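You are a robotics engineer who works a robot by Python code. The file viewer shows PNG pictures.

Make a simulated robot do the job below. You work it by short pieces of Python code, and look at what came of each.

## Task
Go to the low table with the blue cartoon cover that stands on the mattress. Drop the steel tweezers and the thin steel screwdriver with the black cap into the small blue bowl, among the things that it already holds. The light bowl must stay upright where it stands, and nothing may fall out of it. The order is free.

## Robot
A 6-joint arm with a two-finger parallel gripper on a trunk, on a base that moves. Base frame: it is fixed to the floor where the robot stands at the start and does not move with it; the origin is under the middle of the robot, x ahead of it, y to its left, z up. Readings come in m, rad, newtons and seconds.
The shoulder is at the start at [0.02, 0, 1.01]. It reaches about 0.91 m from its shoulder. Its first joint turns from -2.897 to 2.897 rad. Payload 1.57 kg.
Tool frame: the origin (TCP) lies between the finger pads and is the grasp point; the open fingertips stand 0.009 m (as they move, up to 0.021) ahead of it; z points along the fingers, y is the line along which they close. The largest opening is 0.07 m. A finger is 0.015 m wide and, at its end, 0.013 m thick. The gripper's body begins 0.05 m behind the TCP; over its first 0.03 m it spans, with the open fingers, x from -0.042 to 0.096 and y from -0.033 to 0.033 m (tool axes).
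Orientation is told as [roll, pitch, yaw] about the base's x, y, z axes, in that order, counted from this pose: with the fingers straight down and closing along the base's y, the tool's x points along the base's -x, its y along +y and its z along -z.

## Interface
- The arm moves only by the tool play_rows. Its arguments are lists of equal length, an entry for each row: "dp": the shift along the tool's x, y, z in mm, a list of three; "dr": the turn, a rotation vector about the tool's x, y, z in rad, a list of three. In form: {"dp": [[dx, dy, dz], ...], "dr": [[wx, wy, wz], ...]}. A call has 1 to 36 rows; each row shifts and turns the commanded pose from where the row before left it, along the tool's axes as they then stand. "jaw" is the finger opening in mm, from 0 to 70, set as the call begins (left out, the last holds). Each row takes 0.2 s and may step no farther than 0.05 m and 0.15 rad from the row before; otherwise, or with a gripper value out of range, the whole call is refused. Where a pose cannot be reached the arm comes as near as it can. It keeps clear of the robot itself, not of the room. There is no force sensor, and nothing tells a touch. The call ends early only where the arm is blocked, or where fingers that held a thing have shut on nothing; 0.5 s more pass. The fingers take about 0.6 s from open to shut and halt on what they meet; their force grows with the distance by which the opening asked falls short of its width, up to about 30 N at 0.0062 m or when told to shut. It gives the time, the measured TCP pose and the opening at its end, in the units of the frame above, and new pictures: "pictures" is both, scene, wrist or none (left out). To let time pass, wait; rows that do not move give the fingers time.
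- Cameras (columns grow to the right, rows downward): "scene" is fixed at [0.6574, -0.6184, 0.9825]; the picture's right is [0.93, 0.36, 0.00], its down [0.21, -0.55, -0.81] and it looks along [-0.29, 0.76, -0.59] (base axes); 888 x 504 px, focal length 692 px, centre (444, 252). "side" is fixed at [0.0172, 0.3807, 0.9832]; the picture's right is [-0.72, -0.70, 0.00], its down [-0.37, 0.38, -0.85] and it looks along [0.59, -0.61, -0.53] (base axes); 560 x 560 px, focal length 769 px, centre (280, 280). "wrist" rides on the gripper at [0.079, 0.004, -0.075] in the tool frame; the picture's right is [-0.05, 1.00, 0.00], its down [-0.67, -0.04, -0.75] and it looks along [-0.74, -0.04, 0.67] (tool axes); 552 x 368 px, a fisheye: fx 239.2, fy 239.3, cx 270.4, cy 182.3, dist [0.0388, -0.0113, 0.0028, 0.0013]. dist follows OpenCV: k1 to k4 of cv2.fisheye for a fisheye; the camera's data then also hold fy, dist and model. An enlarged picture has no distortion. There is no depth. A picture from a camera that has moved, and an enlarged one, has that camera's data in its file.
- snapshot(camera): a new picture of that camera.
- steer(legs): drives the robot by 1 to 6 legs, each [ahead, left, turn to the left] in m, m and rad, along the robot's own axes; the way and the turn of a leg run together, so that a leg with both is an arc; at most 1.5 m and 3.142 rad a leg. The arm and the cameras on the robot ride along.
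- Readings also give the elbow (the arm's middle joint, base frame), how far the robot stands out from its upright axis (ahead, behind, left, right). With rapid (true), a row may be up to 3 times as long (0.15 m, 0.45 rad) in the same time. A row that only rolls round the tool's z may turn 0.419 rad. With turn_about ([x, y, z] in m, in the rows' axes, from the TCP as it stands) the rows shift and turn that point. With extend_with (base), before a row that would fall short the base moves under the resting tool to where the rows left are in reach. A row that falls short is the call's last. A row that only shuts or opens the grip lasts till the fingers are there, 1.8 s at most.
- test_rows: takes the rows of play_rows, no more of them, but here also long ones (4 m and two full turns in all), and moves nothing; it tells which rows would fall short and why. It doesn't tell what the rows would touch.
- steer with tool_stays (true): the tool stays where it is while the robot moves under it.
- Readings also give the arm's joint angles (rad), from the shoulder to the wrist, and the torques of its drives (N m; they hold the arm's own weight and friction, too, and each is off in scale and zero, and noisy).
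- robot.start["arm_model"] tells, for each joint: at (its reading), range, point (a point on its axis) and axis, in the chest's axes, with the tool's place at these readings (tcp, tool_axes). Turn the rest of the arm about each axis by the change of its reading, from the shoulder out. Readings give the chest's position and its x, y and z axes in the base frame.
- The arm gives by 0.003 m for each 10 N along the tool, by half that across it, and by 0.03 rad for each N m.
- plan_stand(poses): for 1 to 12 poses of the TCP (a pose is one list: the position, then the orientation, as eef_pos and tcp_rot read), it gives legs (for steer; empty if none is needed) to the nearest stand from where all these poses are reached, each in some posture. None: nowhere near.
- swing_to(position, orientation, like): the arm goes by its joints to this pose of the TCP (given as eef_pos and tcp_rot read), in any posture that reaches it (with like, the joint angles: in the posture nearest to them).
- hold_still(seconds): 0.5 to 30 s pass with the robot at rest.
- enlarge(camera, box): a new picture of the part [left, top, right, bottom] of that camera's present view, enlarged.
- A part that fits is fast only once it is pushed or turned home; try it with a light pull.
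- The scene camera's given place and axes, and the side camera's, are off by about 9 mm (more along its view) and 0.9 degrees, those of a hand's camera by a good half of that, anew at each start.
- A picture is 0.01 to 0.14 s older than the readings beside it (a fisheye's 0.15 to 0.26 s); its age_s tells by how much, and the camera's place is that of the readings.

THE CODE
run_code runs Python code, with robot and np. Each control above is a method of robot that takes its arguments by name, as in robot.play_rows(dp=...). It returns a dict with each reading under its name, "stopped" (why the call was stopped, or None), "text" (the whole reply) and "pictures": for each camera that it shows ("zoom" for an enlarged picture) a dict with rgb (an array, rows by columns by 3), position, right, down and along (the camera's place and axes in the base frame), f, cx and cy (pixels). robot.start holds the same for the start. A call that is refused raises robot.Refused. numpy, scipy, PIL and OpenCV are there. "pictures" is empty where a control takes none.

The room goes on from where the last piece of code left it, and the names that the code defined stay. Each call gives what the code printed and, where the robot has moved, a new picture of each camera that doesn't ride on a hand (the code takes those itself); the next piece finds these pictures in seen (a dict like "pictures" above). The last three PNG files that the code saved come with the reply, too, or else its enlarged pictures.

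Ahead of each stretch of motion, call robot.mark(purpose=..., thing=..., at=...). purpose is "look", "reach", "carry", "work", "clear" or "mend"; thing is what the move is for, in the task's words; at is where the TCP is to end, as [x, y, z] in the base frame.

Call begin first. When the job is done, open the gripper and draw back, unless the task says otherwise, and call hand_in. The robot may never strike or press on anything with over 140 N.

Request:
begin()

```text
The code runs in /workdir/runs/start0.
time: 0.0
eef_pos: [0.3173, -0.1878, 0.7267]
tcp_rot: [0.002, 0.002, -0.001]
finger_gap: 0.0695
joint angles: [0.564, 0.682, 0.0, 2.302, -0.002, 0.157, -0.562]
joint torques: [0.44, -16.36, -1.36, -3.89, 0.01, -0.17, 0.39]
elbow: [0.2392, -0.1393, 1.268]
robot x, y, heading: [0.0004, -0.0051, 0.001]
stands out: [0.374, 0.37, 0.313, 0.317]
chest position: [0.0012, -0.001, 1.0093]
chest axes: [[1.0, 0.0, -0.0011], [0.0, 1.0, 0.0003], [0.0011, -0.0003, 1.0]]
at 0 s; pictures: scene, side
```

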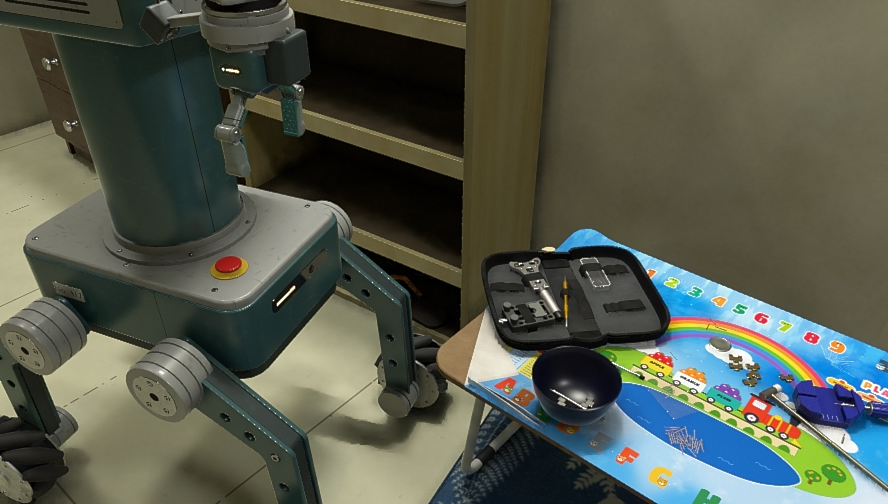

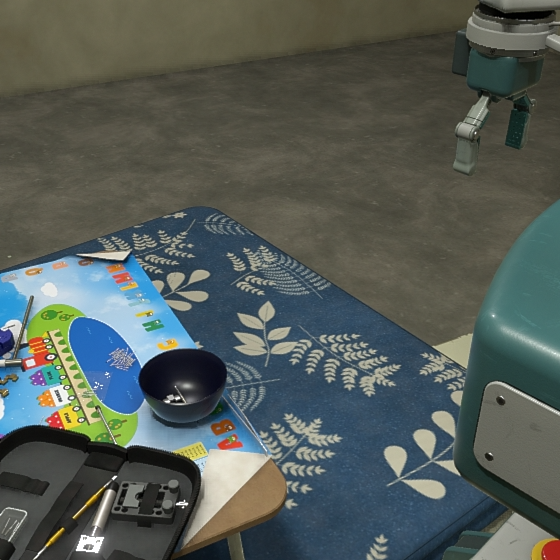

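```python
from PIL import Image
import json
print({k:v for k,v in robot.start.items() if k not in ('pictures','text')})
for c,p in robot.start['pictures'].items():
    print(c,{k:v for k,v in p.items() if k!='rgb'})
z1=robot.enlarge(camera='scene',box=[430,210,888,504])
z2=robot.enlarge(camera='side',box=[0,240,300,540])
w=robot.snapshot(camera='wrist')
print(z1['text'])
Image.fromarray(z1['pictures']['zoom']['rgb']).save('a.png')
Image.fromarray(z2['pictures']['zoom']['rgb']).save('b.png')
Image.fromarray(w['pictures']['wrist']['rgb']).save('c.png')
```

```text
{'stopped': None, 'time': 0.0, 'eef_pos': [0.3173, -0.1878, 0.7267], 'tcp_rot': [0.002, 0.002, -0.001], 'finger_gap': 0.0695, 'joint angles': [0.564, 0.682, 0.0, 2.302, -0.002, 0.157, -0.562], 'joint torques': [0.44, -16.36, -1.36, -3.89, 0.01, -0.17, 0.39], 'elbow': [0.2392, -0.1393, 1.268], 'robot x, y, heading': [0.0004, -0.0051, 0.001], 'stands out': [0.374, 0.37, 0.313, 0.317], 'chest position': [0.0012, -0.001, 1.0093], 'chest axes': [[1.0, 0.0, -0.0011], [0.0, 1.0, 0.0003], [0.0011, -0.0003, 1.0]], 'arm_model': {'at': [0.56409, 0.68173, 0.0, 2.30209, -0.00157, 0.15778, -0.56235], 'range': [[-2.86234, 2.86234], [-1.46608, 2.05949], [0.0, 0.0], [0.03491, 2.56563], [-2.86234, 2.86234], [-2.00713, 2.00713], [-3.00197, 3.00197]], 'point': [[0.0191, 0.0002, -0.1664], [0.0189, 0.0003, 0.0011], [0.0767, -0.0363, 0.0856], [0.2365, -0.1374, 0.2587], [0.2835, -0.1672, 0.1516], [0.3161, -0.1877, -0.0887], [0.3161, -0.1877, -0.1587]], 'axis': [[0.0011, -0.0003, -1.0], [0.5346, 0.8451, 0.0003], [0.0, 0.0, 0.0], [0.5346, 0.8451, 0.0003], [0.1339, -0.0843, -0.9874], [0.5332, 0.846, 0.0001], [0.001, -0.0005, -1.0]], 'slides': [False, False, False, False, False, False, False], 'tcp': [0.3163, -0.1878, -0.2798], 'tool_axes':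 [[-1.0, 0.0, -0.001], [0.0, 1.0, -0.0005], [0.001, -0.0005, -1.0]]}}
scene {'position': array([ 0.6574, -0.6184,  0.9825]), 'right': array([0.9331, 0.3597, 0.    ]), 'down': array([ 0.2105, -0.546 , -0.8109]), 'along': array([-0.2917,  0.7567, -0.5851]), 'f': 692.4, 'cx': 444.0, 'cy': 252.0, 'age_s': 0.049}
wrist {'position': array([ 0.2392, -0.1842,  0.8033]), 'right': array([ 0.0529,  0.9986, -0.    ]), 'down': array([ 0.6681, -0.0353,  0.7432]), 'along': array([ 0.7422, -0.0394, -0.669 ]), 'f': 239.2, 'cx': 270.4, 'cy': 182.3, 'fy': 239.3, 'dist': array([ 0.0388, -0.0113,  0.0028,  0.0013]), 'model': 'fisheye', 'age_s': 0.249}
side {'position': array([0.0172, 0.3807, 0.9832]), 'right': array([-0.7179, -0.6962,  0.    ]), 'down': array([-0.3722,  0.3838, -0.8451]), 'along': array([ 0.5883, -0.6067, -0.5346]), 'f': 769.3, 'cx': 280.0, 'cy': 280.0, 'age_s': 0.036}
1.71 times; it has an f, cx and cy of its own
at 0 s; pictures: a.png, b.png, c.png
```

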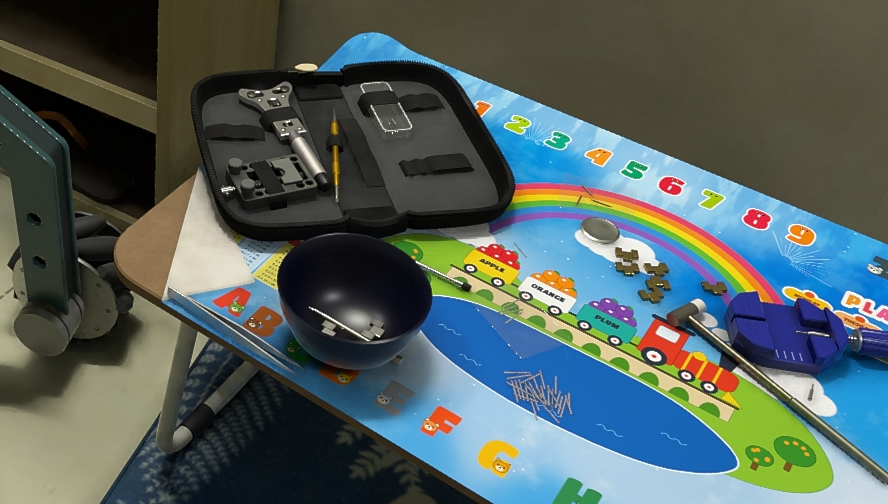

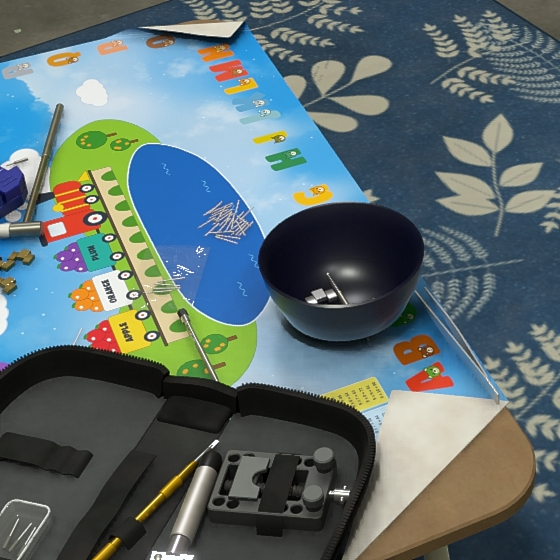

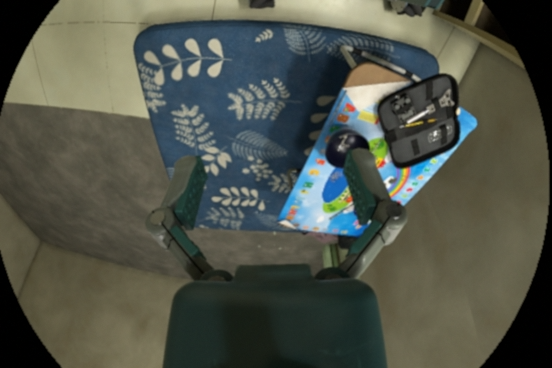

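```python
Z={}
def zoom(name,cam,box):
    z=robot.enlarge(camera=cam,box=box)['pictures']['zoom']
    Z[name]=z
    Image.fromarray(z['rgb']).save(name+'.png')
    print(name,z['rgb'].shape,{k:v for k,v in z.items() if k!='rgb'})
    return z
zoom('s_tw','scene',[455,340,615,440])
zoom('s_sd','scene',[560,330,708,414])
zoom('d_tw','side',[190,375,290,475]);
```

```text
s_tw (504, 888, 3) {'position': array([ 0.6574, -0.6184,  0.9825]), 'right': array([0.9331, 0.3597, 0.    ]), 'down': array([ 0.2105, -0.546 , -0.8109]), 'along': array([-0.2917,  0.7567, -0.5851]), 'f': 3489.5, 'cx': -14.6, 'cy': -443.5, 'age_s': 0.049}
s_sd (504, 888, 3) {'position': array([ 0.6574, -0.6184,  0.9825]), 'right': array([0.9331, 0.3597, 0.    ]), 'down': array([ 0.2105, -0.546 , -0.8109]), 'along': array([-0.2917,  0.7567, -0.5851]), 'f': 4154.2, 'cx': -696.0, 'cy': -468.0, 'age_s': 0.049}
d_tw (560, 560, 3) {'position': array([0.0172, 0.3807, 0.9832]), 'right': array([-0.7179, -0.6962,  0.    ]), 'down': array([-0.3722,  0.3838, -0.8451]), 'along': array([ 0.5883, -0.6067, -0.5346]), 'f': 4308.0, 'cx': 504.0, 'cy': -532.0, 'age_s': 0.036}
at 0 s; pictures: s_tw.png, s_sd.png, d_tw.png
```

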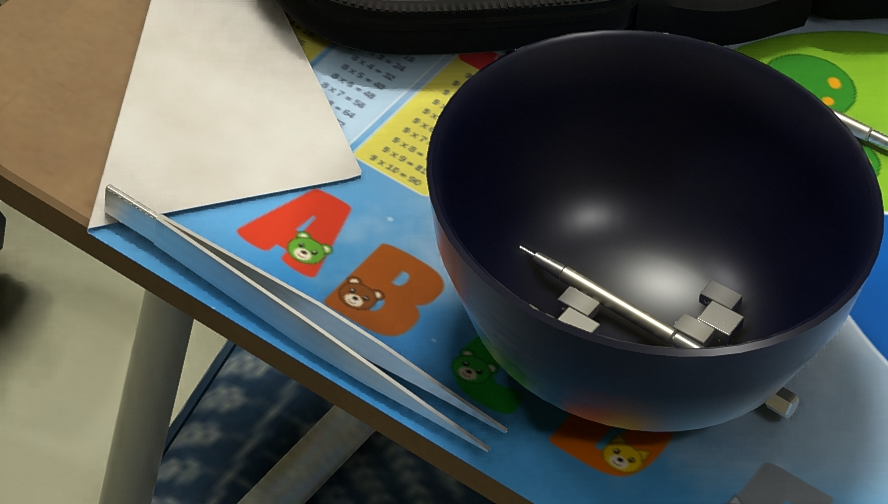

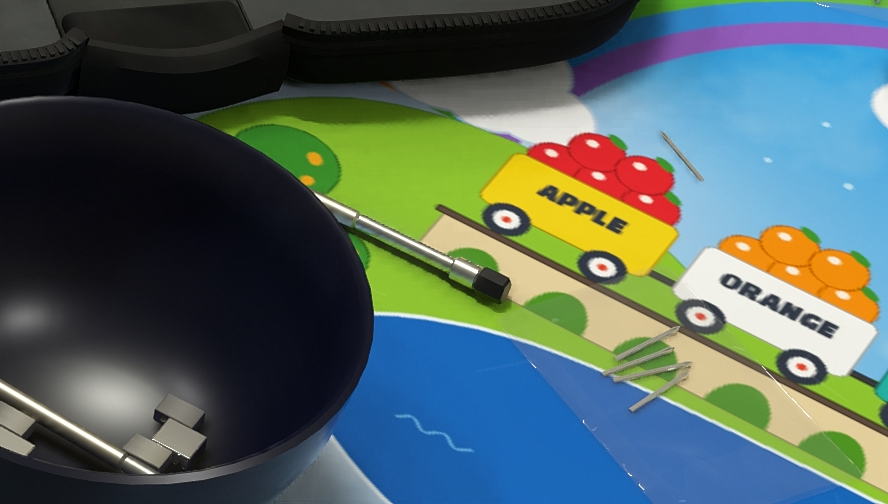

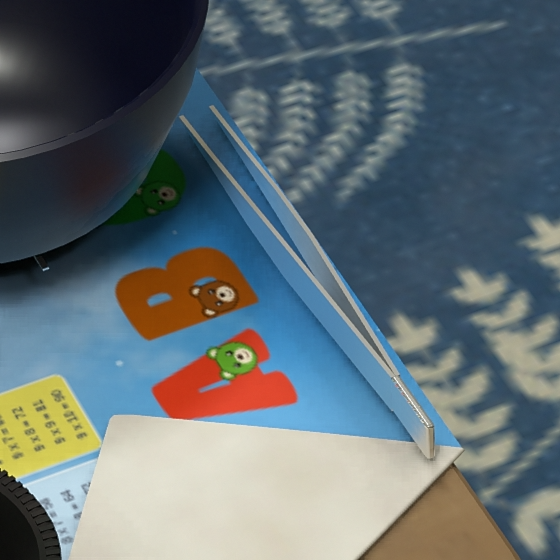

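```python
zoom('d_sd','side',[60,375,154,469])
zoom('d_bowl','side',[130,335,240,445])
zoom('s_bowl','scene',[490,335,666,435]);
```

```text
d_sd (560, 560, 3) {'position': array([0.0172, 0.3807, 0.9832]), 'right': array([-0.7179, -0.6962,  0.    ]), 'down': array([-0.3722,  0.3838, -0.8451]), 'along': array([ 0.5883, -0.6067, -0.5346]), 'f': 4583.0, 'cx': 1310.6, 'cy': -566.0, 'age_s': 0.036}
d_bowl (560, 560, 3) {'position': array([0.0172, 0.3807, 0.9832]), 'right': array([-0.7179, -0.6962,  0.    ]), 'down': array([-0.3722,  0.3838, -0.8451]), 'along': array([ 0.5883, -0.6067, -0.5346]), 'f': 3916.4, 'cx': 763.6, 'cy': -280.0, 'age_s': 0.036}
s_bowl (504, 888, 3) {'position': array([ 0.6574, -0.6184,  0.9825]), 'right': array([0.9331, 0.3597, 0.    ]), 'down': array([ 0.2105, -0.546 , -0.8109]), 'along': array([-0.2917,  0.7567, -0.5851]), 'f': 3489.5, 'cx': -231.4, 'cy': -418.3, 'age_s': 0.049}
at 0 s; pictures: d_sd.png, d_bowl.png, s_bowl.png
```

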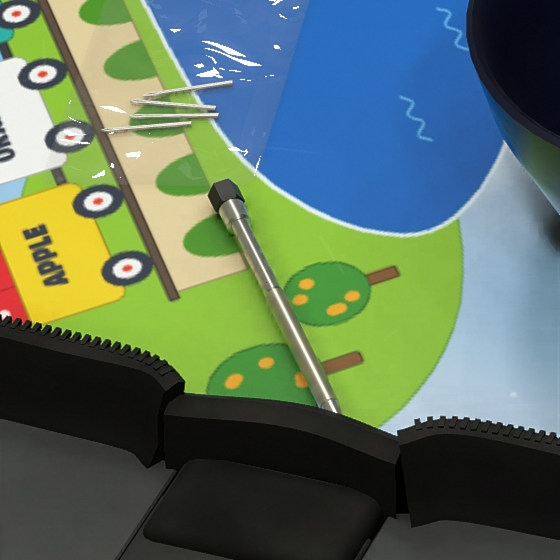

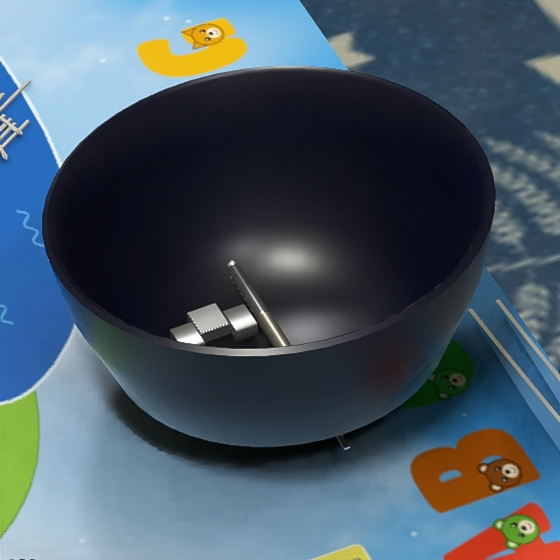

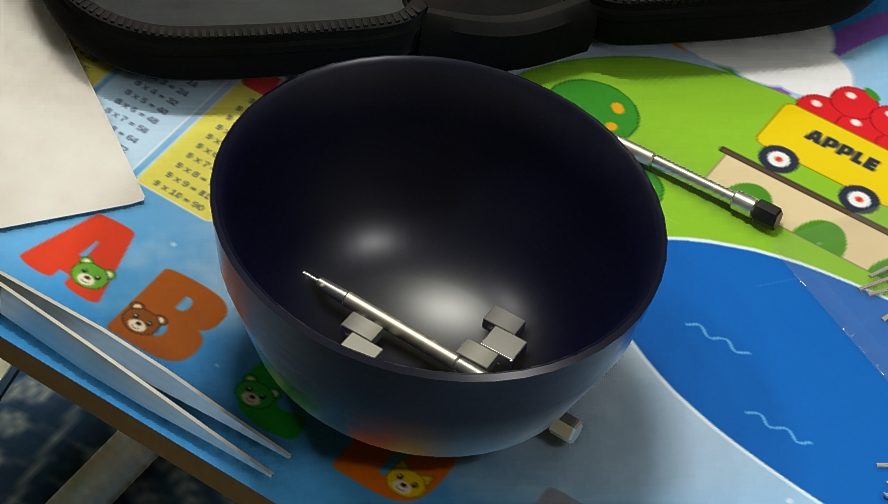

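```python
def ray(p,uv):
    d=p['along']+p['right']*(uv[0]-p['cx'])/p['f']+p['down']*(uv[1]-p['cy'])/p.get('fy',p['f'])
    return np.array(p['position']),d/np.linalg.norm(d)
def tri(*obs):
    A=np.zeros((3,3));b=np.zeros(3);rs=[ray(p,uv) for p,uv in obs]
    for o,d in rs:
        M=np.eye(3)-np.outer(d,d);A+=M;b+=M@o
    x=np.linalg.solve(A,b)
    return x,[np.linalg.norm(np.cross(x-o,d)) for o,d in rs]
def onz(p,uv,z):
    o,d=ray(p,uv);return o+d*(z-o[2])/d[2]
pts={
'tipA':(('s_tw',(487,449)),('d_tw',(211,107))),
'tipB':(('s_tw',(506,431)),('d_tw',(181,117))),
'butt_top':(('s_tw',(108,186)),('d_tw',(432,427))),
'butt_bot':(('s_tw',(106,215)),('d_tw',(432,458))),
'w1':(('s_sd',(506,218)),('d_sd',(127,268))),
'w2':(('s_sd',(602,266)),('d_sd',(97,201))),
'w3':(('s_sd',(700,316)),('d_sd',(69,136))),
'w4':(('s_sd',(801,367)),('d_sd',(42,74))),
'bearA':(('s_tw',(308,248)),('d_tw',(233,357))),
'bearB':(('s_tw',(360,293)),('d_tw',(216,296))),
'fold':(('s_tw',(360,176)),('d_tw',(112,416))),
'fold2':(('s_tw',(88,229)),('d_tw',(463,449))),
'cap':(('s_sd',(492,285)),('d_sd',(226,194))),
'ring':(('s_sd',(357,220)),('d_sd',(273,288))),
}
for k,v in pts.items():
    x,e=tri(*[(Z[n],uv) for n,uv in v]);print(k,x.round(4),np.round(e,4))
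```

```text
tipA [ 0.5727 -0.0943  0.3579] [0.0038 0.0038]
tipB [ 0.5754 -0.0877  0.3577] [0.004 0.004]
butt_top [ 0.4663 -0.0544  0.3634] [0.0054 0.0054]
butt_bot [ 0.4665 -0.055   0.3541] [0.0051 0.0051]
w1 [0.667  0.0541 0.3527] [0.0025 0.0025]
w2 [0.6877 0.0472 0.3529] [0.0022 0.0022]
w3 [0.7084 0.0401 0.3531] [0.002 0.002]
w4 [0.7291 0.0331 0.3532] [0.0018 0.0018]
bearA [ 0.516  -0.0472  0.3539] [0.0045 0.0045]
bearB [ 0.5317 -0.0569  0.3541] [0.0046 0.0046]
fold [ 0.5213 -0.0191  0.3534] [0.0042 0.0042]
fold2 [ 0.4639 -0.061   0.3541] [0.0052 0.0052]
cap [0.667  0.0297 0.3564] [0.0023 0.0023]
ring [0.6379 0.039  0.3559] [0.0025 0.0025]
at 0 s; pictures: none, as the robot has not moved
```

```python
zoom('s_gr0','scene',[170,70,370,184])
zoom('d_gr0','side',[445,85,545,185])
zoom('w0_a','wrist',[300,70,420,180]);
```

```text
s_gr0 (504, 888, 3) {'position': array([ 0.6574, -0.6184,  0.9825]), 'right': array([0.9331, 0.3597, 0.    ]), 'down': array([ 0.2105, -0.546 , -0.8109]), 'along': array([-0.2917,  0.7567, -0.5851]), 'f': 3061.0, 'cx': 1213.3, 'cy': 804.6, 'age_s': 0.049}
d_gr0 (560, 560, 3) {'position': array([0.0172, 0.3807, 0.9832]), 'right': array([-0.7179, -0.6962,  0.    ]), 'down': array([-0.3722,  0.3838, -0.8451]), 'along': array([ 0.5883, -0.6067, -0.5346]), 'f': 4308.0, 'cx': -924.0, 'cy': 1092.0, 'age_s': 0.036}
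w0_a (552, 552, 3) {'position': array([ 0.2392, -0.1842,  0.8033]), 'right': array([ 0.0529,  0.9986, -0.    ]), 'down': array([ 0.6681, -0.0353,  0.7432]), 'along': array([ 0.7422, -0.0394, -0.669 ]), 'f': 853.9, 'cx': -106.4, 'cy': 526.9, 'age_s': 0.249}
at 0 s; pictures: s_gr0.png, d_gr0.png, w0_a.png
```

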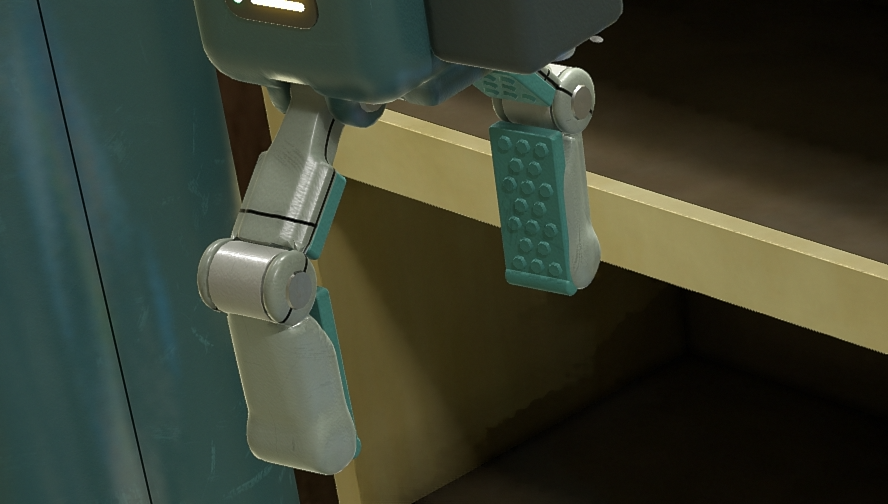

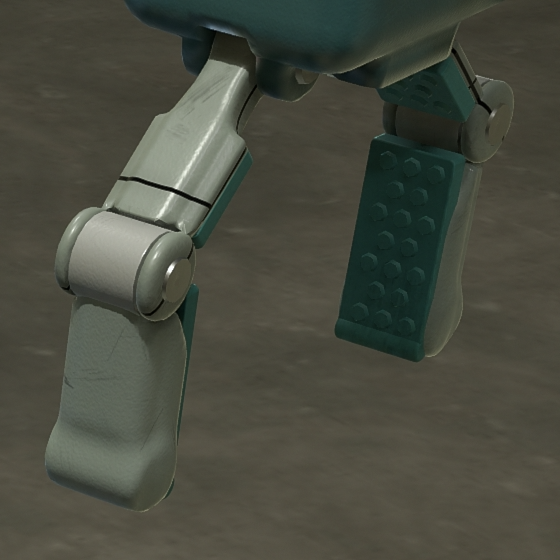

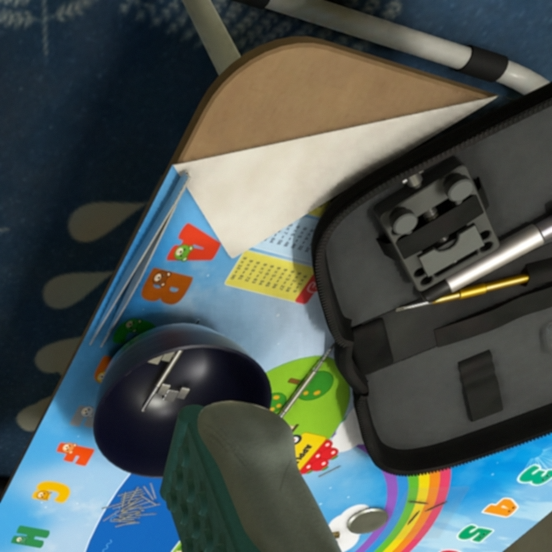

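```python
P0=robot.start['pictures']
zoom('w0_top','wrist',[180,0,460,110])
zoom('s_floor','scene',[250,300,600,504])
zoom('d_floor','side',[380,380,560,560])
print(robot.plan_stand(poses=[[0.64,0.04,0.37,0,0,-0.3],[0.50,-0.065,0.37,0,0,-0.3],[0.6,-0.05,0.5,0,0,-0.3]]))
```

```text
w0_top (552, 552, 3) {'position': array([ 0.2392, -0.1842,  0.8033]), 'right': array([ 0.0529,  0.9986, -0.    ]), 'down': array([ 0.6681, -0.0353,  0.7432]), 'along': array([ 0.7422, -0.0394, -0.669 ]), 'f': 310.4, 'cx': 151.0, 'cy': 517.3, 'age_s': 0.249}
s_floor (504, 888, 3) {'position': array([ 0.6574, -0.6184,  0.9825]), 'right': array([0.9331, 0.3597, 0.    ]), 'down': array([ 0.2105, -0.546 , -0.8109]), 'along': array([-0.2917,  0.7567, -0.5851]), 'f': 1710.5, 'cx': 490.9, 'cy': -118.6, 'age_s': 0.049}
d_floor (560, 560, 3) {'position': array([0.0172, 0.3807, 0.9832]), 'right': array([-0.7179, -0.6962,  0.    ]), 'down': array([-0.3722,  0.3838, -0.8451]), 'along': array([ 0.5883, -0.6067, -0.5346]), 'f': 2393.4, 'cx': -311.1, 'cy': -311.1, 'age_s': 0.036}
{'stopped': None, 'text': 'legs: None', 'legs': None, 'pictures': {}}
at 0 s; pictures: scene, side, w0_top.png, s_floor.png, d_floor.png
```

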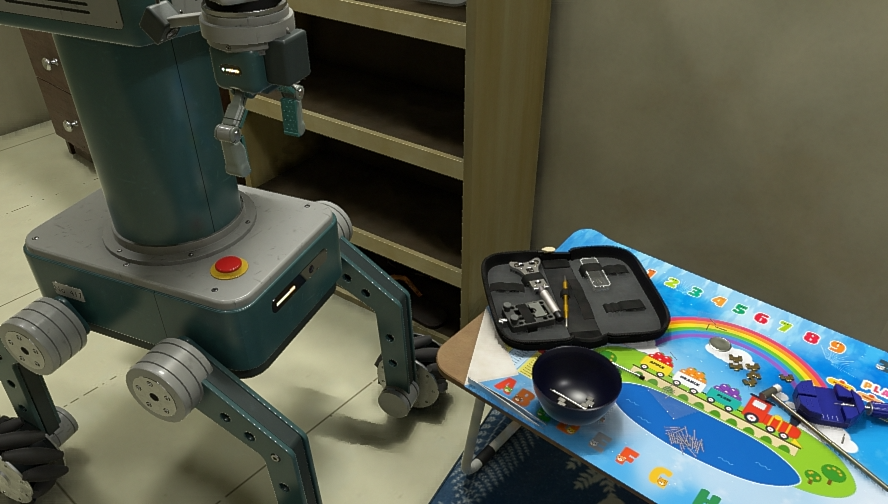

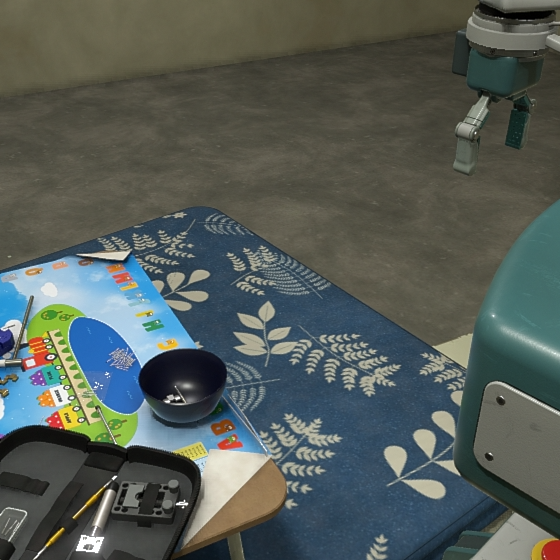

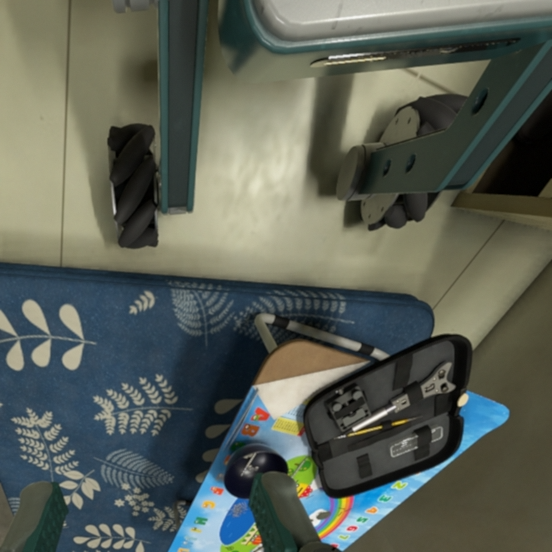

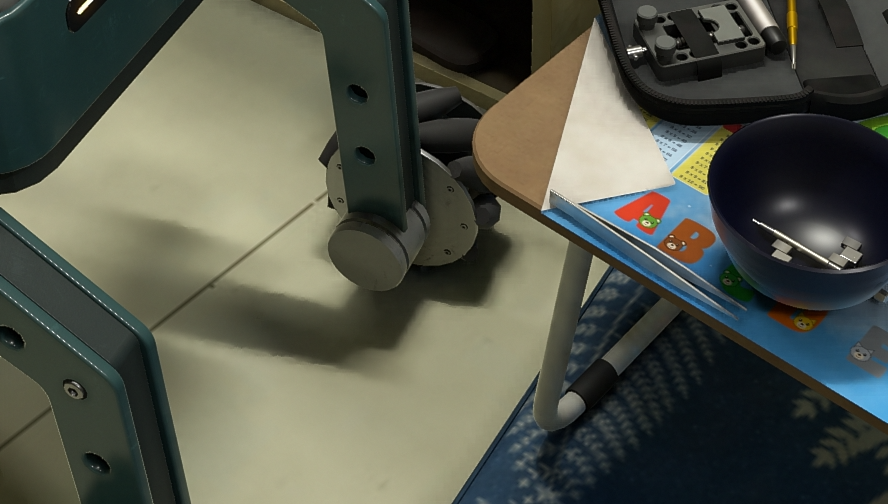

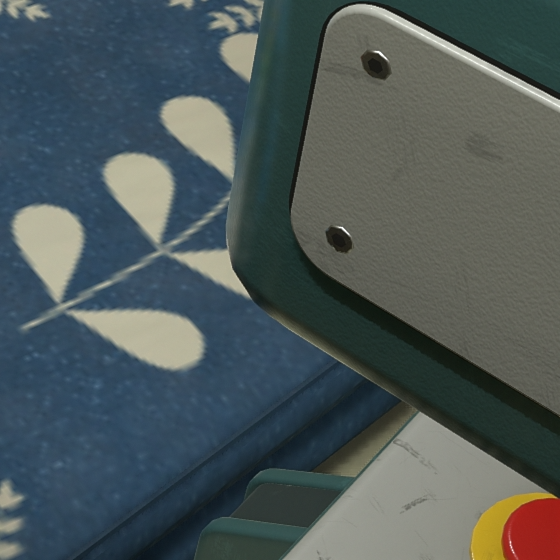

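```python
from scipy.spatial.transform import Rotation as Rot
from scipy.optimize import least_squares
am=robot.start['arm_model']
AT=np.array(am['at']);PT=np.array(am['point']);AX=np.array(am['axis']);RG=np.array(am['range'])
R0=np.diag([-1.,1,-1])
def Rof(rpy): return Rot.from_euler('xyz',rpy).as_matrix()@R0
def rpyof(R): return Rot.from_matrix(R@R0.T).as_euler('xyz')
def fk(q,allp=False):
    R=np.eye(3);t=np.zeros(3);ps=[]
    for i in range(7):
        ps.append(R@PT[i]+t)
        if np.linalg.norm(AX[i])<.5: continue
        Ri=Rot.from_rotvec(AX[i]/np.linalg.norm(AX[i])*(q[i]-AT[i])).as_matrix()
        t=R@(PT[i]-Ri@PT[i])+t;R=R@Ri
    out=(R@np.array(am['tcp'])+t,R@np.array(am['tool_axes']).T)
    return out+(ps,) if allp else out
print(np.linalg.norm(PT[3]-PT[1]),np.linalg.norm(PT[5]-PT[3]),np.linalg.norm(np.array(am['tcp'])-PT[5]))
for z in (0,0.05,0.08,0.1,0.12):
    print(z,'wrist',onz(Z['w0_top'],(60,266),z).round(3),onz(Z['w0_top'],(400,293),z).round(3),'scene',onz(Z['s_floor'],(452,503),z).round(3),onz(Z['s_floor'],(608,268),z).round(3),'side',onz(Z['d_floor'],(315,470),z).round(3),onz(Z['d_floor'],(400,403),z).round(3))
print('wheel',onz(Z['w0_top'],(138,247),0.08),onz(Z['w0_top'],(390,228),0.08))
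print('shelf',onz(Z['w0_top'],(452,205),0.0),onz(Z['w0_top'],(458,193),0.0))
print('table corner',onz(Z['s_floor'],(474,140),0.353),onz(Z['s_floor'],(490,110),0.353))
for p in ([0.50,-0.065,0.37,0,0,-0.3],[0.64,0.04,0.37,0,0,-0.3],[0.64,0.04,0.37,0,-0.2,-0.3],[0.64,0.04,0.37,0,-0.4,-0.3]):
    print(p,robot.plan_stand(poses=[p])['text'])
```

```text
0.3642372990235898 0.3599347301942395 0.1911001308215146
0 wrist [ 0.357 -0.376  0.   ] [0.44 0.34 0.  ] scene [ 0.393 -0.004  0.   ] [ 0.427  0.223 -0.   ] side [ 0.356 -0.424 -0.   ] [ 0.347 -0.493  0.   ]
0.05 wrist [ 0.349 -0.364  0.05 ] [0.428 0.307 0.05 ] scene [ 0.407 -0.035  0.05 ] [0.439 0.18  0.05 ] side [ 0.339 -0.383  0.05 ] [ 0.33  -0.448  0.05 ]
0.08 wrist [ 0.345 -0.357  0.08 ] [0.42  0.288 0.08 ] scene [ 0.415 -0.054  0.08 ] [0.446 0.154 0.08 ] side [ 0.328 -0.359  0.08 ] [ 0.32  -0.422  0.08 ]
0.1 wrist [ 0.342 -0.352  0.1  ] [0.415 0.275 0.1  ] scene [ 0.42  -0.067  0.1  ] [0.45  0.137 0.1  ] side [ 0.321 -0.342  0.1  ] [ 0.314 -0.404  0.1  ]
0.12 wrist [ 0.339 -0.347  0.12 ] [0.41  0.262 0.12 ] scene [ 0.426 -0.079  0.12 ] [0.455 0.12  0.12 ] side [ 0.314 -0.326  0.12 ] [ 0.307 -0.386  0.12 ]
wheel [ 0.32613481 -0.2119426   0.08      ] [0.32432032 0.22077155 0.08      ]
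shelf [0.30798218 0.36265948 0.        ] [0.29282947 0.36327511 0.        ]
table corner [ 0.41803801 -0.02189653  0.353     ] [0.41770074 0.00208392 0.353     ]
[0.5, -0.065, 0.37, 0, 0, -0.3] legs: []
[0.64, 0.04, 0.37, 0, 0, -0.3] legs: None
[0.64, 0.04, 0.37, 0, -0.2, -0.3] legs: None
[0.64, 0.04, 0.37, 0, -0.4, -0.3] legs: [[0.075, 0.0, 0.0], [0.0, 0.0, 1.571]]
at 0 s; pictures: scene, side
```

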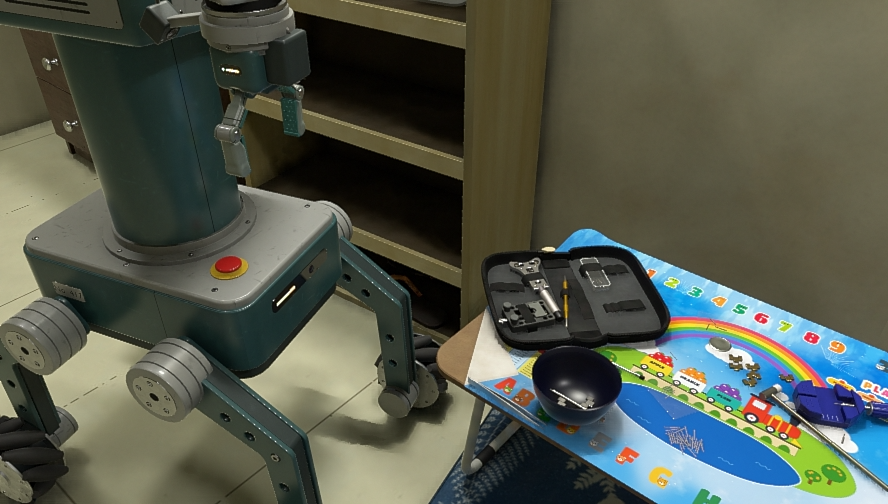

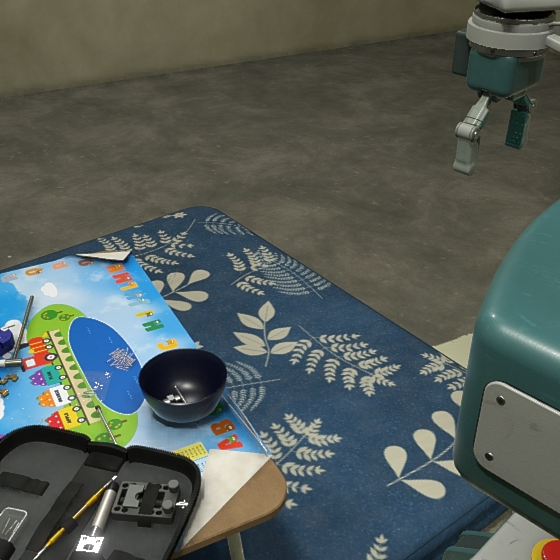

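```python
zoom('w0_fl','wrist',[135,145,225,245])
zoom('w0_fr','wrist',[325,140,415,240])
zoom('s_cam0','scene',[110,0,350,136]);
```

```text
w0_fl (552, 552, 3) {'position': array([ 0.2392, -0.1842,  0.8033]), 'right': array([ 0.0529,  0.9986, -0.    ]), 'down': array([ 0.6681, -0.0353,  0.7432]), 'along': array([ 0.7422, -0.0394, -0.669 ]), 'f': 1171.8, 'cx': 764.4, 'cy': 203.6, 'age_s': 0.249}
w0_fr (552, 552, 3) {'position': array([ 0.2392, -0.1842,  0.8033]), 'right': array([ 0.0529,  0.9986, -0.    ]), 'down': array([ 0.6681, -0.0353,  0.7432]), 'along': array([ 0.7422, -0.0394, -0.669 ]), 'f': 1155.2, 'cx': -258.7, 'cy': 232.0, 'age_s': 0.249}
s_cam0 (504, 888, 3) {'position': array([ 0.6574, -0.6184,  0.9825]), 'right': array([0.9331, 0.3597, 0.    ]), 'down': array([ 0.2105, -0.546 , -0.8109]), 'along': array([-0.2917,  0.7567, -0.5851]), 'f': 2561.7, 'cx': 1235.8, 'cy': 932.4, 'age_s': 0.049}
at 0 s; pictures: w0_fl.png, w0_fr.png, s_cam0.png
```

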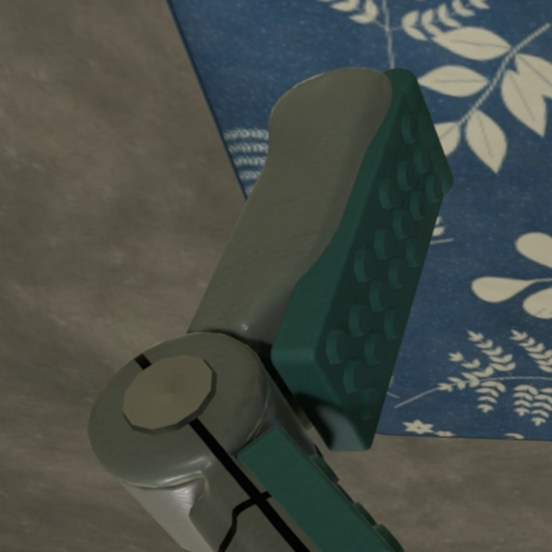

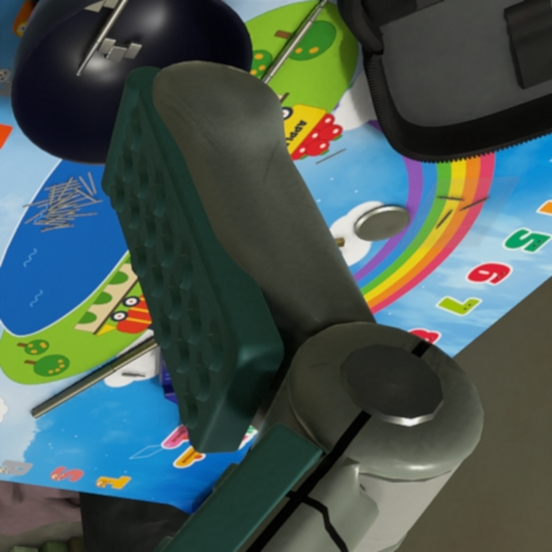

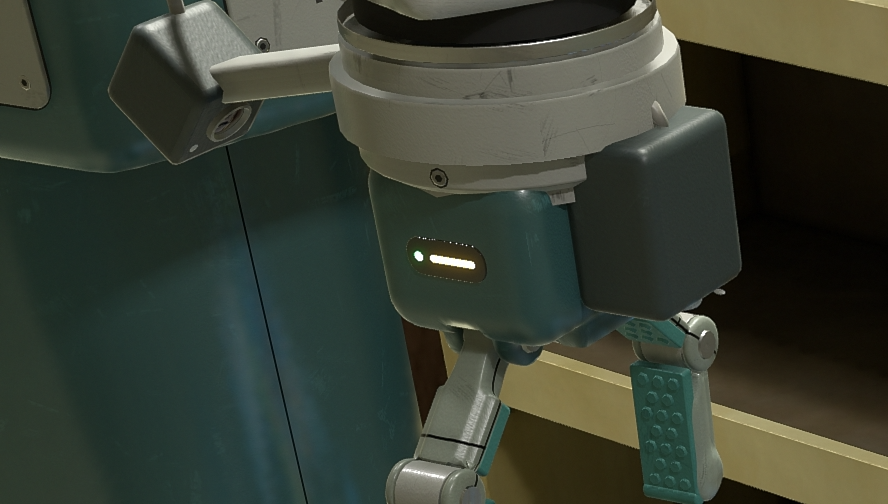

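```python
import cv2
def zq(cam,box): return robot.enlarge(camera=cam,box=box)['pictures']['zoom']
def proj(p,X):
    d=np.asarray(X)-p['position'];zz=d@p['along']
    return np.stack([p['cx']+p['f']*(d@p['right'])/zz,p['cy']+p.get('fy',p['f'])*(d@p['down'])/zz],-1)
T={'scene':[],'side':[],'wrist':[]}
for x in (444,666):
    for y in (226,302,378):
        T['scene'].append(zq('scene',[x,y,x+222,y+126]))
for x in (0,140):
    for y in (240,330,410):
        T['side'].append(zq('side',[x,y,x+150,y+150]))
for b in ([300,75,380,155],[275,150,355,230],[370,150,450,230],[400,95,480,175]):
    T['wrist'].append(zq('wrist',b))
X0,X1,Y0,Y1,RES=0.40,1.05,-0.25,0.28,0.0005
def ortho(tiles,z,box=(X0,X1,Y0,Y1),res=RES):
    xs=np.arange(box[0],box[1],res);ys=np.arange(box[3],box[2],-res)
    G=np.stack(list(np.meshgrid(xs,ys))+[np.full((len(ys),len(xs)),z)],-1)
    out=np.zeros(G.shape,np.uint8)
    for p in tiles:
        uv=proj(p,G).astype(np.float32);h,w=p['rgb'].shape[:2]
        m=(uv[...,0]>1)&(uv[...,0]<w-2)&(uv[...,1]>1)&(uv[...,1]<h-2)&(((G-p['position'])@p['along'])>0)
        im=cv2.remap(p['rgb'],uv[...,0]-.5,uv[...,1]-.5,cv2.INTER_LINEAR);out[m]=im[m]
    return out
O={c:ortho(T[c],0.353) for c in T}
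for c in O: Image.fromarray(O[c]).save('o_'+c+'.png')
```

```text
at 0 s; pictures: o_scene.png, o_side.png, o_wrist.png
```

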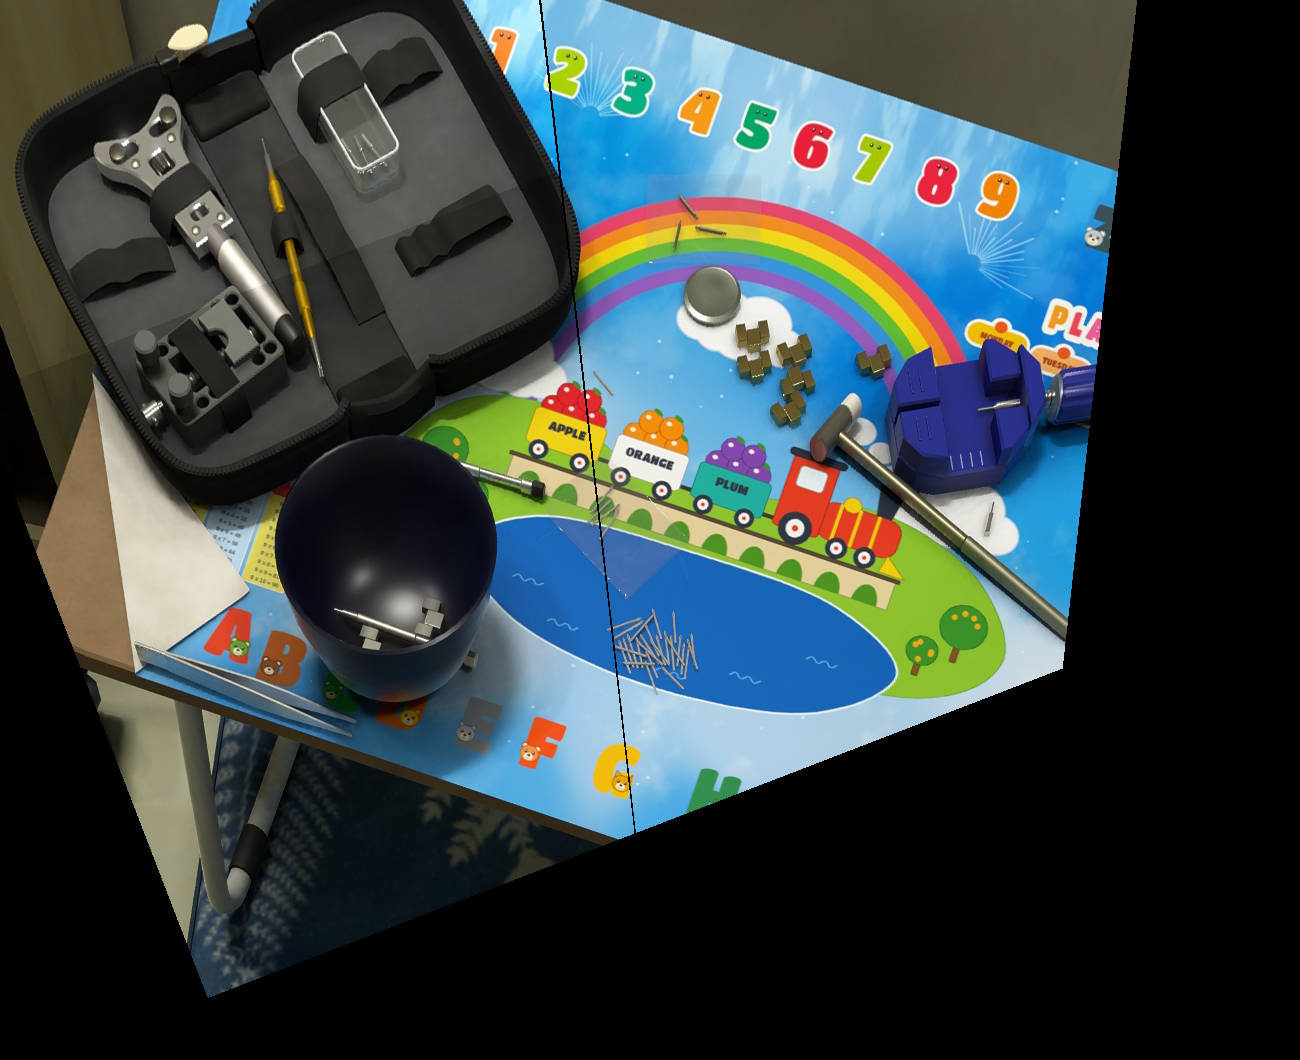

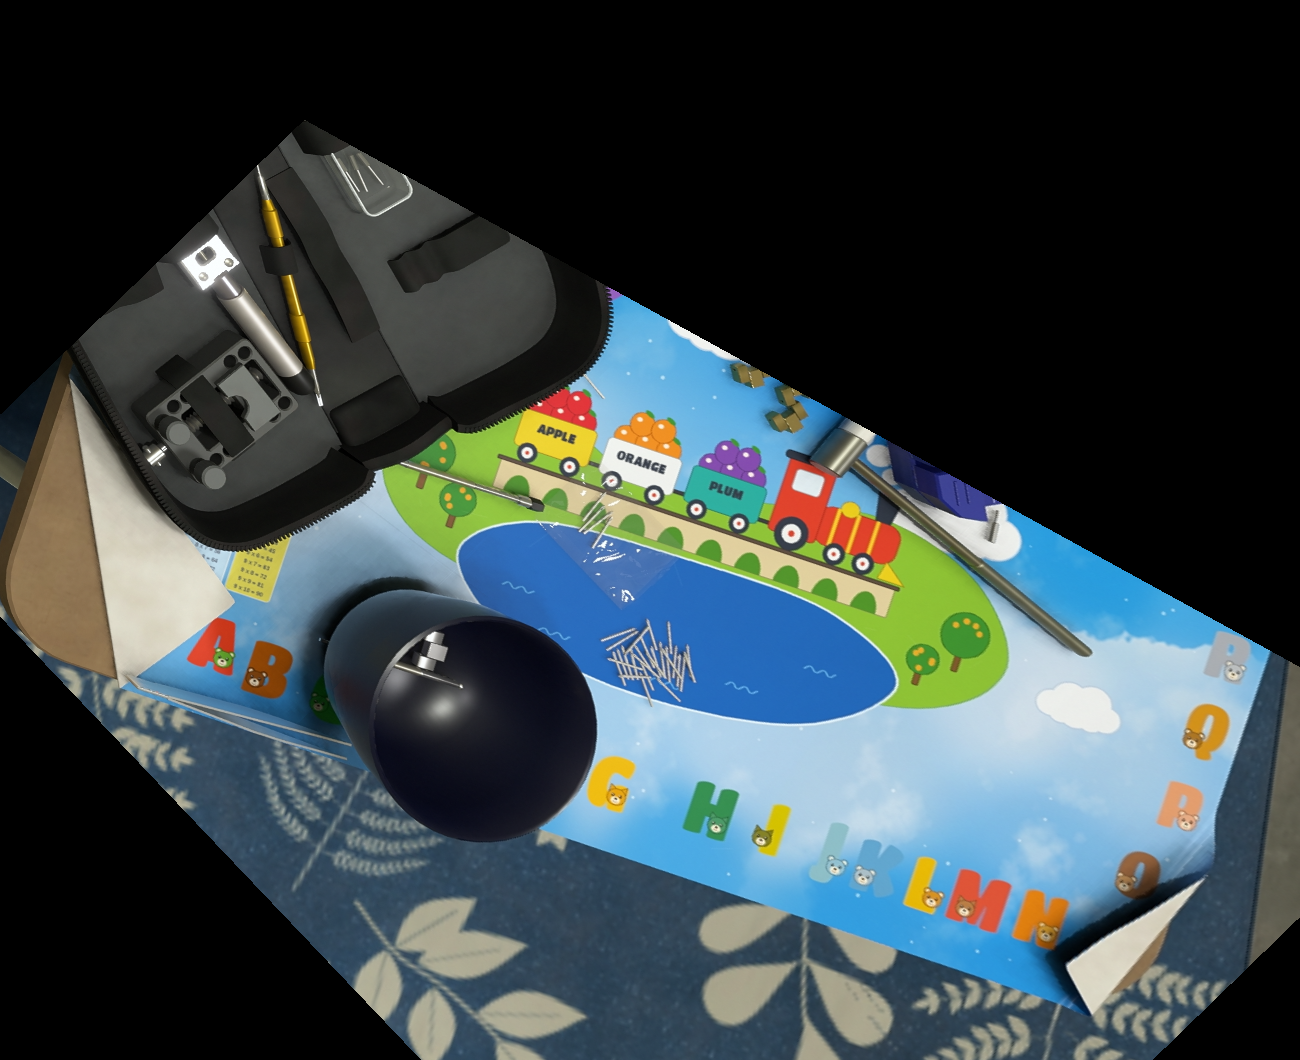

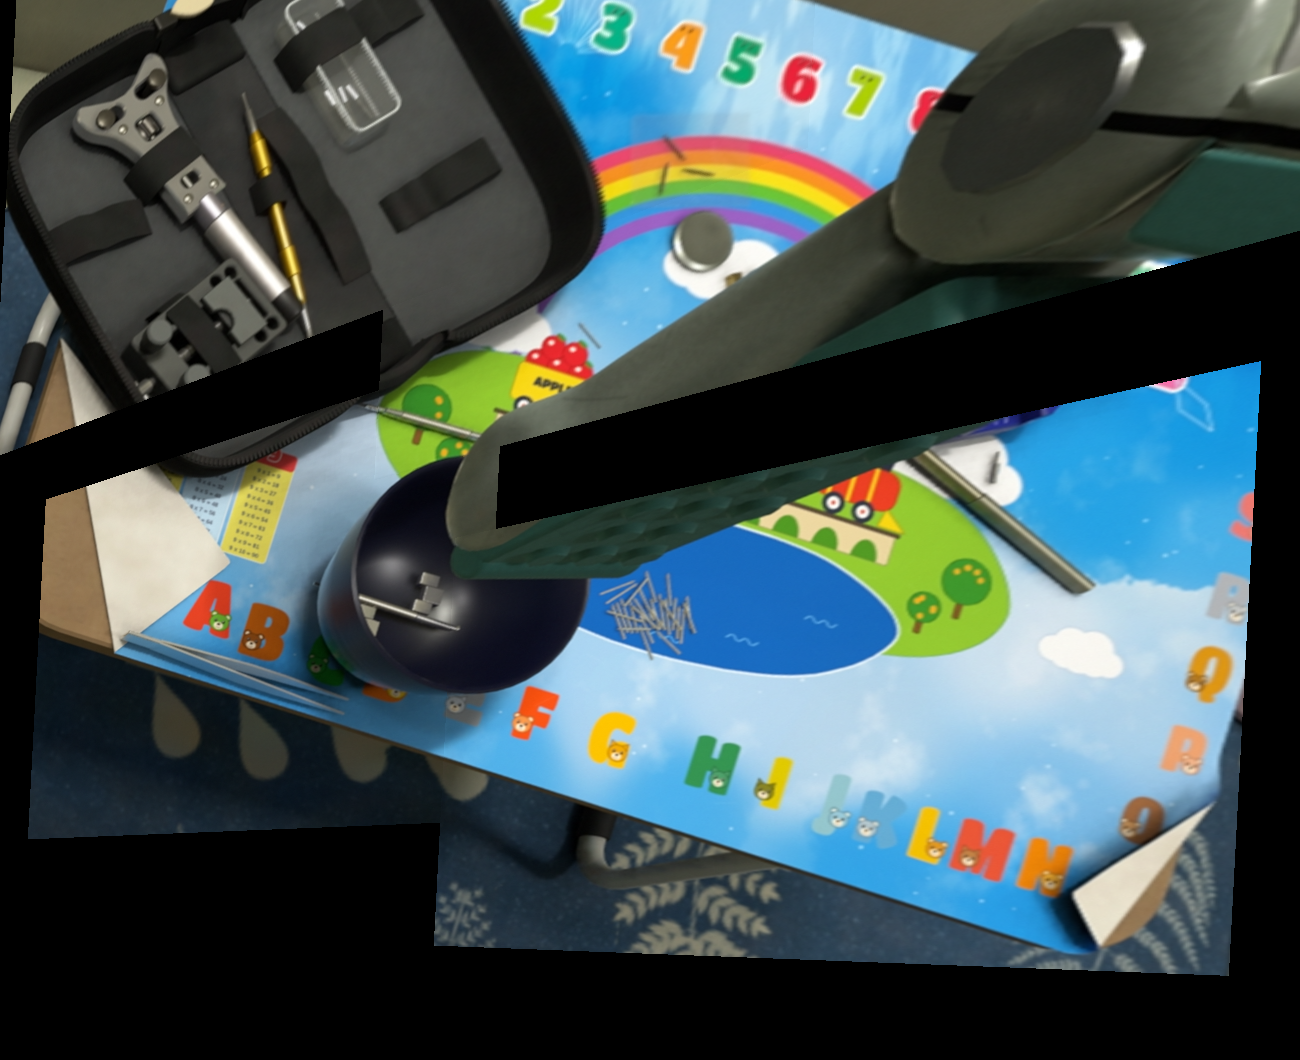

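```python
T['wrist']=[Z['w0_fr'],Z['w0_a']]+T['wrist']
O['wrist']=ortho(T['wrist'],0.353)
sift=cv2.SIFT_create(contrastThreshold=0.02)
def gray(a): return cv2.cvtColor(a,cv2.COLOR_RGB2GRAY)
def match_ortho(A,B,half=14,thr=0.9,n=500,rt=0.8):
    ka,da=sift.detectAndCompute(gray(A),None);kb,db=sift.detectAndCompute(gray(B),None)
    m=[a for a,b in cv2.BFMatcher().knnMatch(da,db,k=2) if a.distance<.8*b.distance]
    pa=np.float32([ka[x.queryIdx].pt for x in m]);pb=np.float32([kb[x.trainIdx].pt for x in m])
    H,inl=cv2.findHomography(pa,pb,cv2.RANSAC,2.0)
    Bw=cv2.warpPerspective(B,H,A.shape[1::-1],flags=cv2.INTER_LINEAR|cv2.WARP_INVERSE_MAP)
    Af=cv2.GaussianBlur(A,(0,0),1.0).astype(np.float32);Bf=cv2.GaussianBlur(Bw,(0,0),1.0).astype(np.float32)
    hsv=cv2.cvtColor(A,cv2.COLOR_RGB2HSV)
    mask=(cv2.blur(((hsv[...,1]>70)&(hsv[...,2]>80)).astype(np.float32),(29,29))>.4).astype(np.uint8)
    c=cv2.goodFeaturesToTrack(gray(A),n,0.01,14,mask=mask,blockSize=9)[:,0].astype(int)
    qa=[];qb=[];s=5
    for x,y in c:
        if min(x,y)<half+s or x>=A.shape[1]-half-s or y>=A.shape[0]-half-s: continue
        t=Af[y-half:y+half+1,x-half:x+half+1];w=Bf[y-half-s:y+half+s+1,x-half-s:x+half+s+1]
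        if (A[y-half:y+half+1,x-half:x+half+1].sum(-1)==0).any() or (w.sum(-1)==0).any(): continue
        r=cv2.matchTemplate(w,t,cv2.TM_CCOEFF_NORMED);j,i=np.unravel_index(r.argmax(),r.shape)
        if r[j,i]<thr or min(i,j)==0 or max(i,j)==2*s: continue
        dx=.5*(r[j,i-1]-r[j,i+1])/(r[j,i-1]-2*r[j,i]+r[j,i+1]);dy=.5*(r[j-1,i]-r[j+1,i])/(r[j-1,i]-2*r[j,i]+r[j+1,i])
        qa.append((x,y));qb.append((x+i-s+dx,y+j-s+dy))
    qa=np.float32(qa);qb=cv2.perspectiveTransform(np.float32(qb)[None],H)[0]
    H2,inl=cv2.findHomography(qa,qb,cv2.RANSAC,rt);inl=inl[:,0]>0
    return qa[inl],qb[inl]
def o2w(q,z,box=(X0,X1,Y0,Y1),res=RES): return np.c_[box[0]+q[:,0]*res,box[3]-q[:,1]*res,np.full(len(q),z)]
def camR(p):
    M=np.c_[p['right'],p['down'],p['along']];U,_,Vt=np.linalg.svd(M);return U@Vt
def cdir_w(p,X):
    d=(X-p['position'])@np.c_[p['right'],p['down'],p['along']];return d/np.linalg.norm(d,axis=-1,keepdims=True)
def cdir(p,uv):
    uv=np.asarray(uv,float);d=np.stack([(uv[...,0]-p['cx'])/p['f'],(uv[...,1]-p['cy'])/p['f'],np.ones(uv.shape[:-1])],-1);return d/np.linalg.norm(d,axis=-1,keepdims=True)
CAM={'scene':T['scene'][0],'side':T['side'][0],'w0':T['wrist'][0]}
O['w0']=O['wrist']
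PAIRS=[]
for a,b in (('scene','side'),('scene','w0'),('side','w0')):
    qa,qb=match_ortho(O[a],O[b]);print(a,b,len(qa),qa.min(0),qa.max(0))
    PAIRS.append((a,b,cdir_w(CAM[a],o2w(qa,.353)),cdir_w(CAM[b],o2w(qb,.353))))
# where the nominal finger corners fall
tcp=np.array(robot.start['eef_pos']);Rt=Rof(robot.start['tcp_rot'])
for n in ('s_gr0','d_gr0','w0_fl','w0_fr'):
    print(n,[(sx,sy,proj(Z[n],tcp+Rt@np.array([sx*.0075,sy*.035,.009])).round()) for sx in (1,-1) for sy in (1,-1)])
def crop(n,b,k=3): return cv2.resize(Z[n]['rgb'][b[1]:b[3],b[0]:b[2]],None,fx=k,fy=k,interpolation=cv2.INTER_CUBIC)
def gam(a,g=.6): return (255*(a/255.)**g).astype(np.uint8)
Image.fromarray(gam(crop('s_gr0',(470,50,620,310)))).save('a.png')
Image.fromarray(gam(crop('d_gr0',(320,70,530,380)))).save('b.png')
Image.fromarray(gam(np.hstack([crop('w0_fl',(80,50,480,500),2),crop('w0_fr',(90,50,490,500),2)]))).save('c.png')
```

```text
scene side 103 [206. 342.] [1024.  779.]
scene w0 86 [206.  86.] [1024.  779.]
side w0 93 [190. 339.] [1211.  953.]
s_gr0 [(1, 1, array([424., 238.])), (1, -1, array([210., 395.])), (-1, 1, array([490., 250.])), (-1, -1, array([280., 409.]))]
d_gr0 [(1, 1, array([166., 488.])), (1, -1, array([407., 357.])), (-1, 1, array([ 79., 460.])), (-1, -1, array([322., 331.]))]
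w0_fl [(1, 1, array([1144.,   15.])), (1, -1, array([398.,  44.])), (-1, 1, array([1116.,  130.])), (-1, -1, array([439., 154.]))]
w0_fr [(1, 1, array([116.,  46.])), (1, -1, array([-620.,   74.])), (-1, 1, array([ 88., 160.])), (-1, -1, array([-580.,  183.]))]
at 0 s; pictures: a.png, b.png, c.png
```

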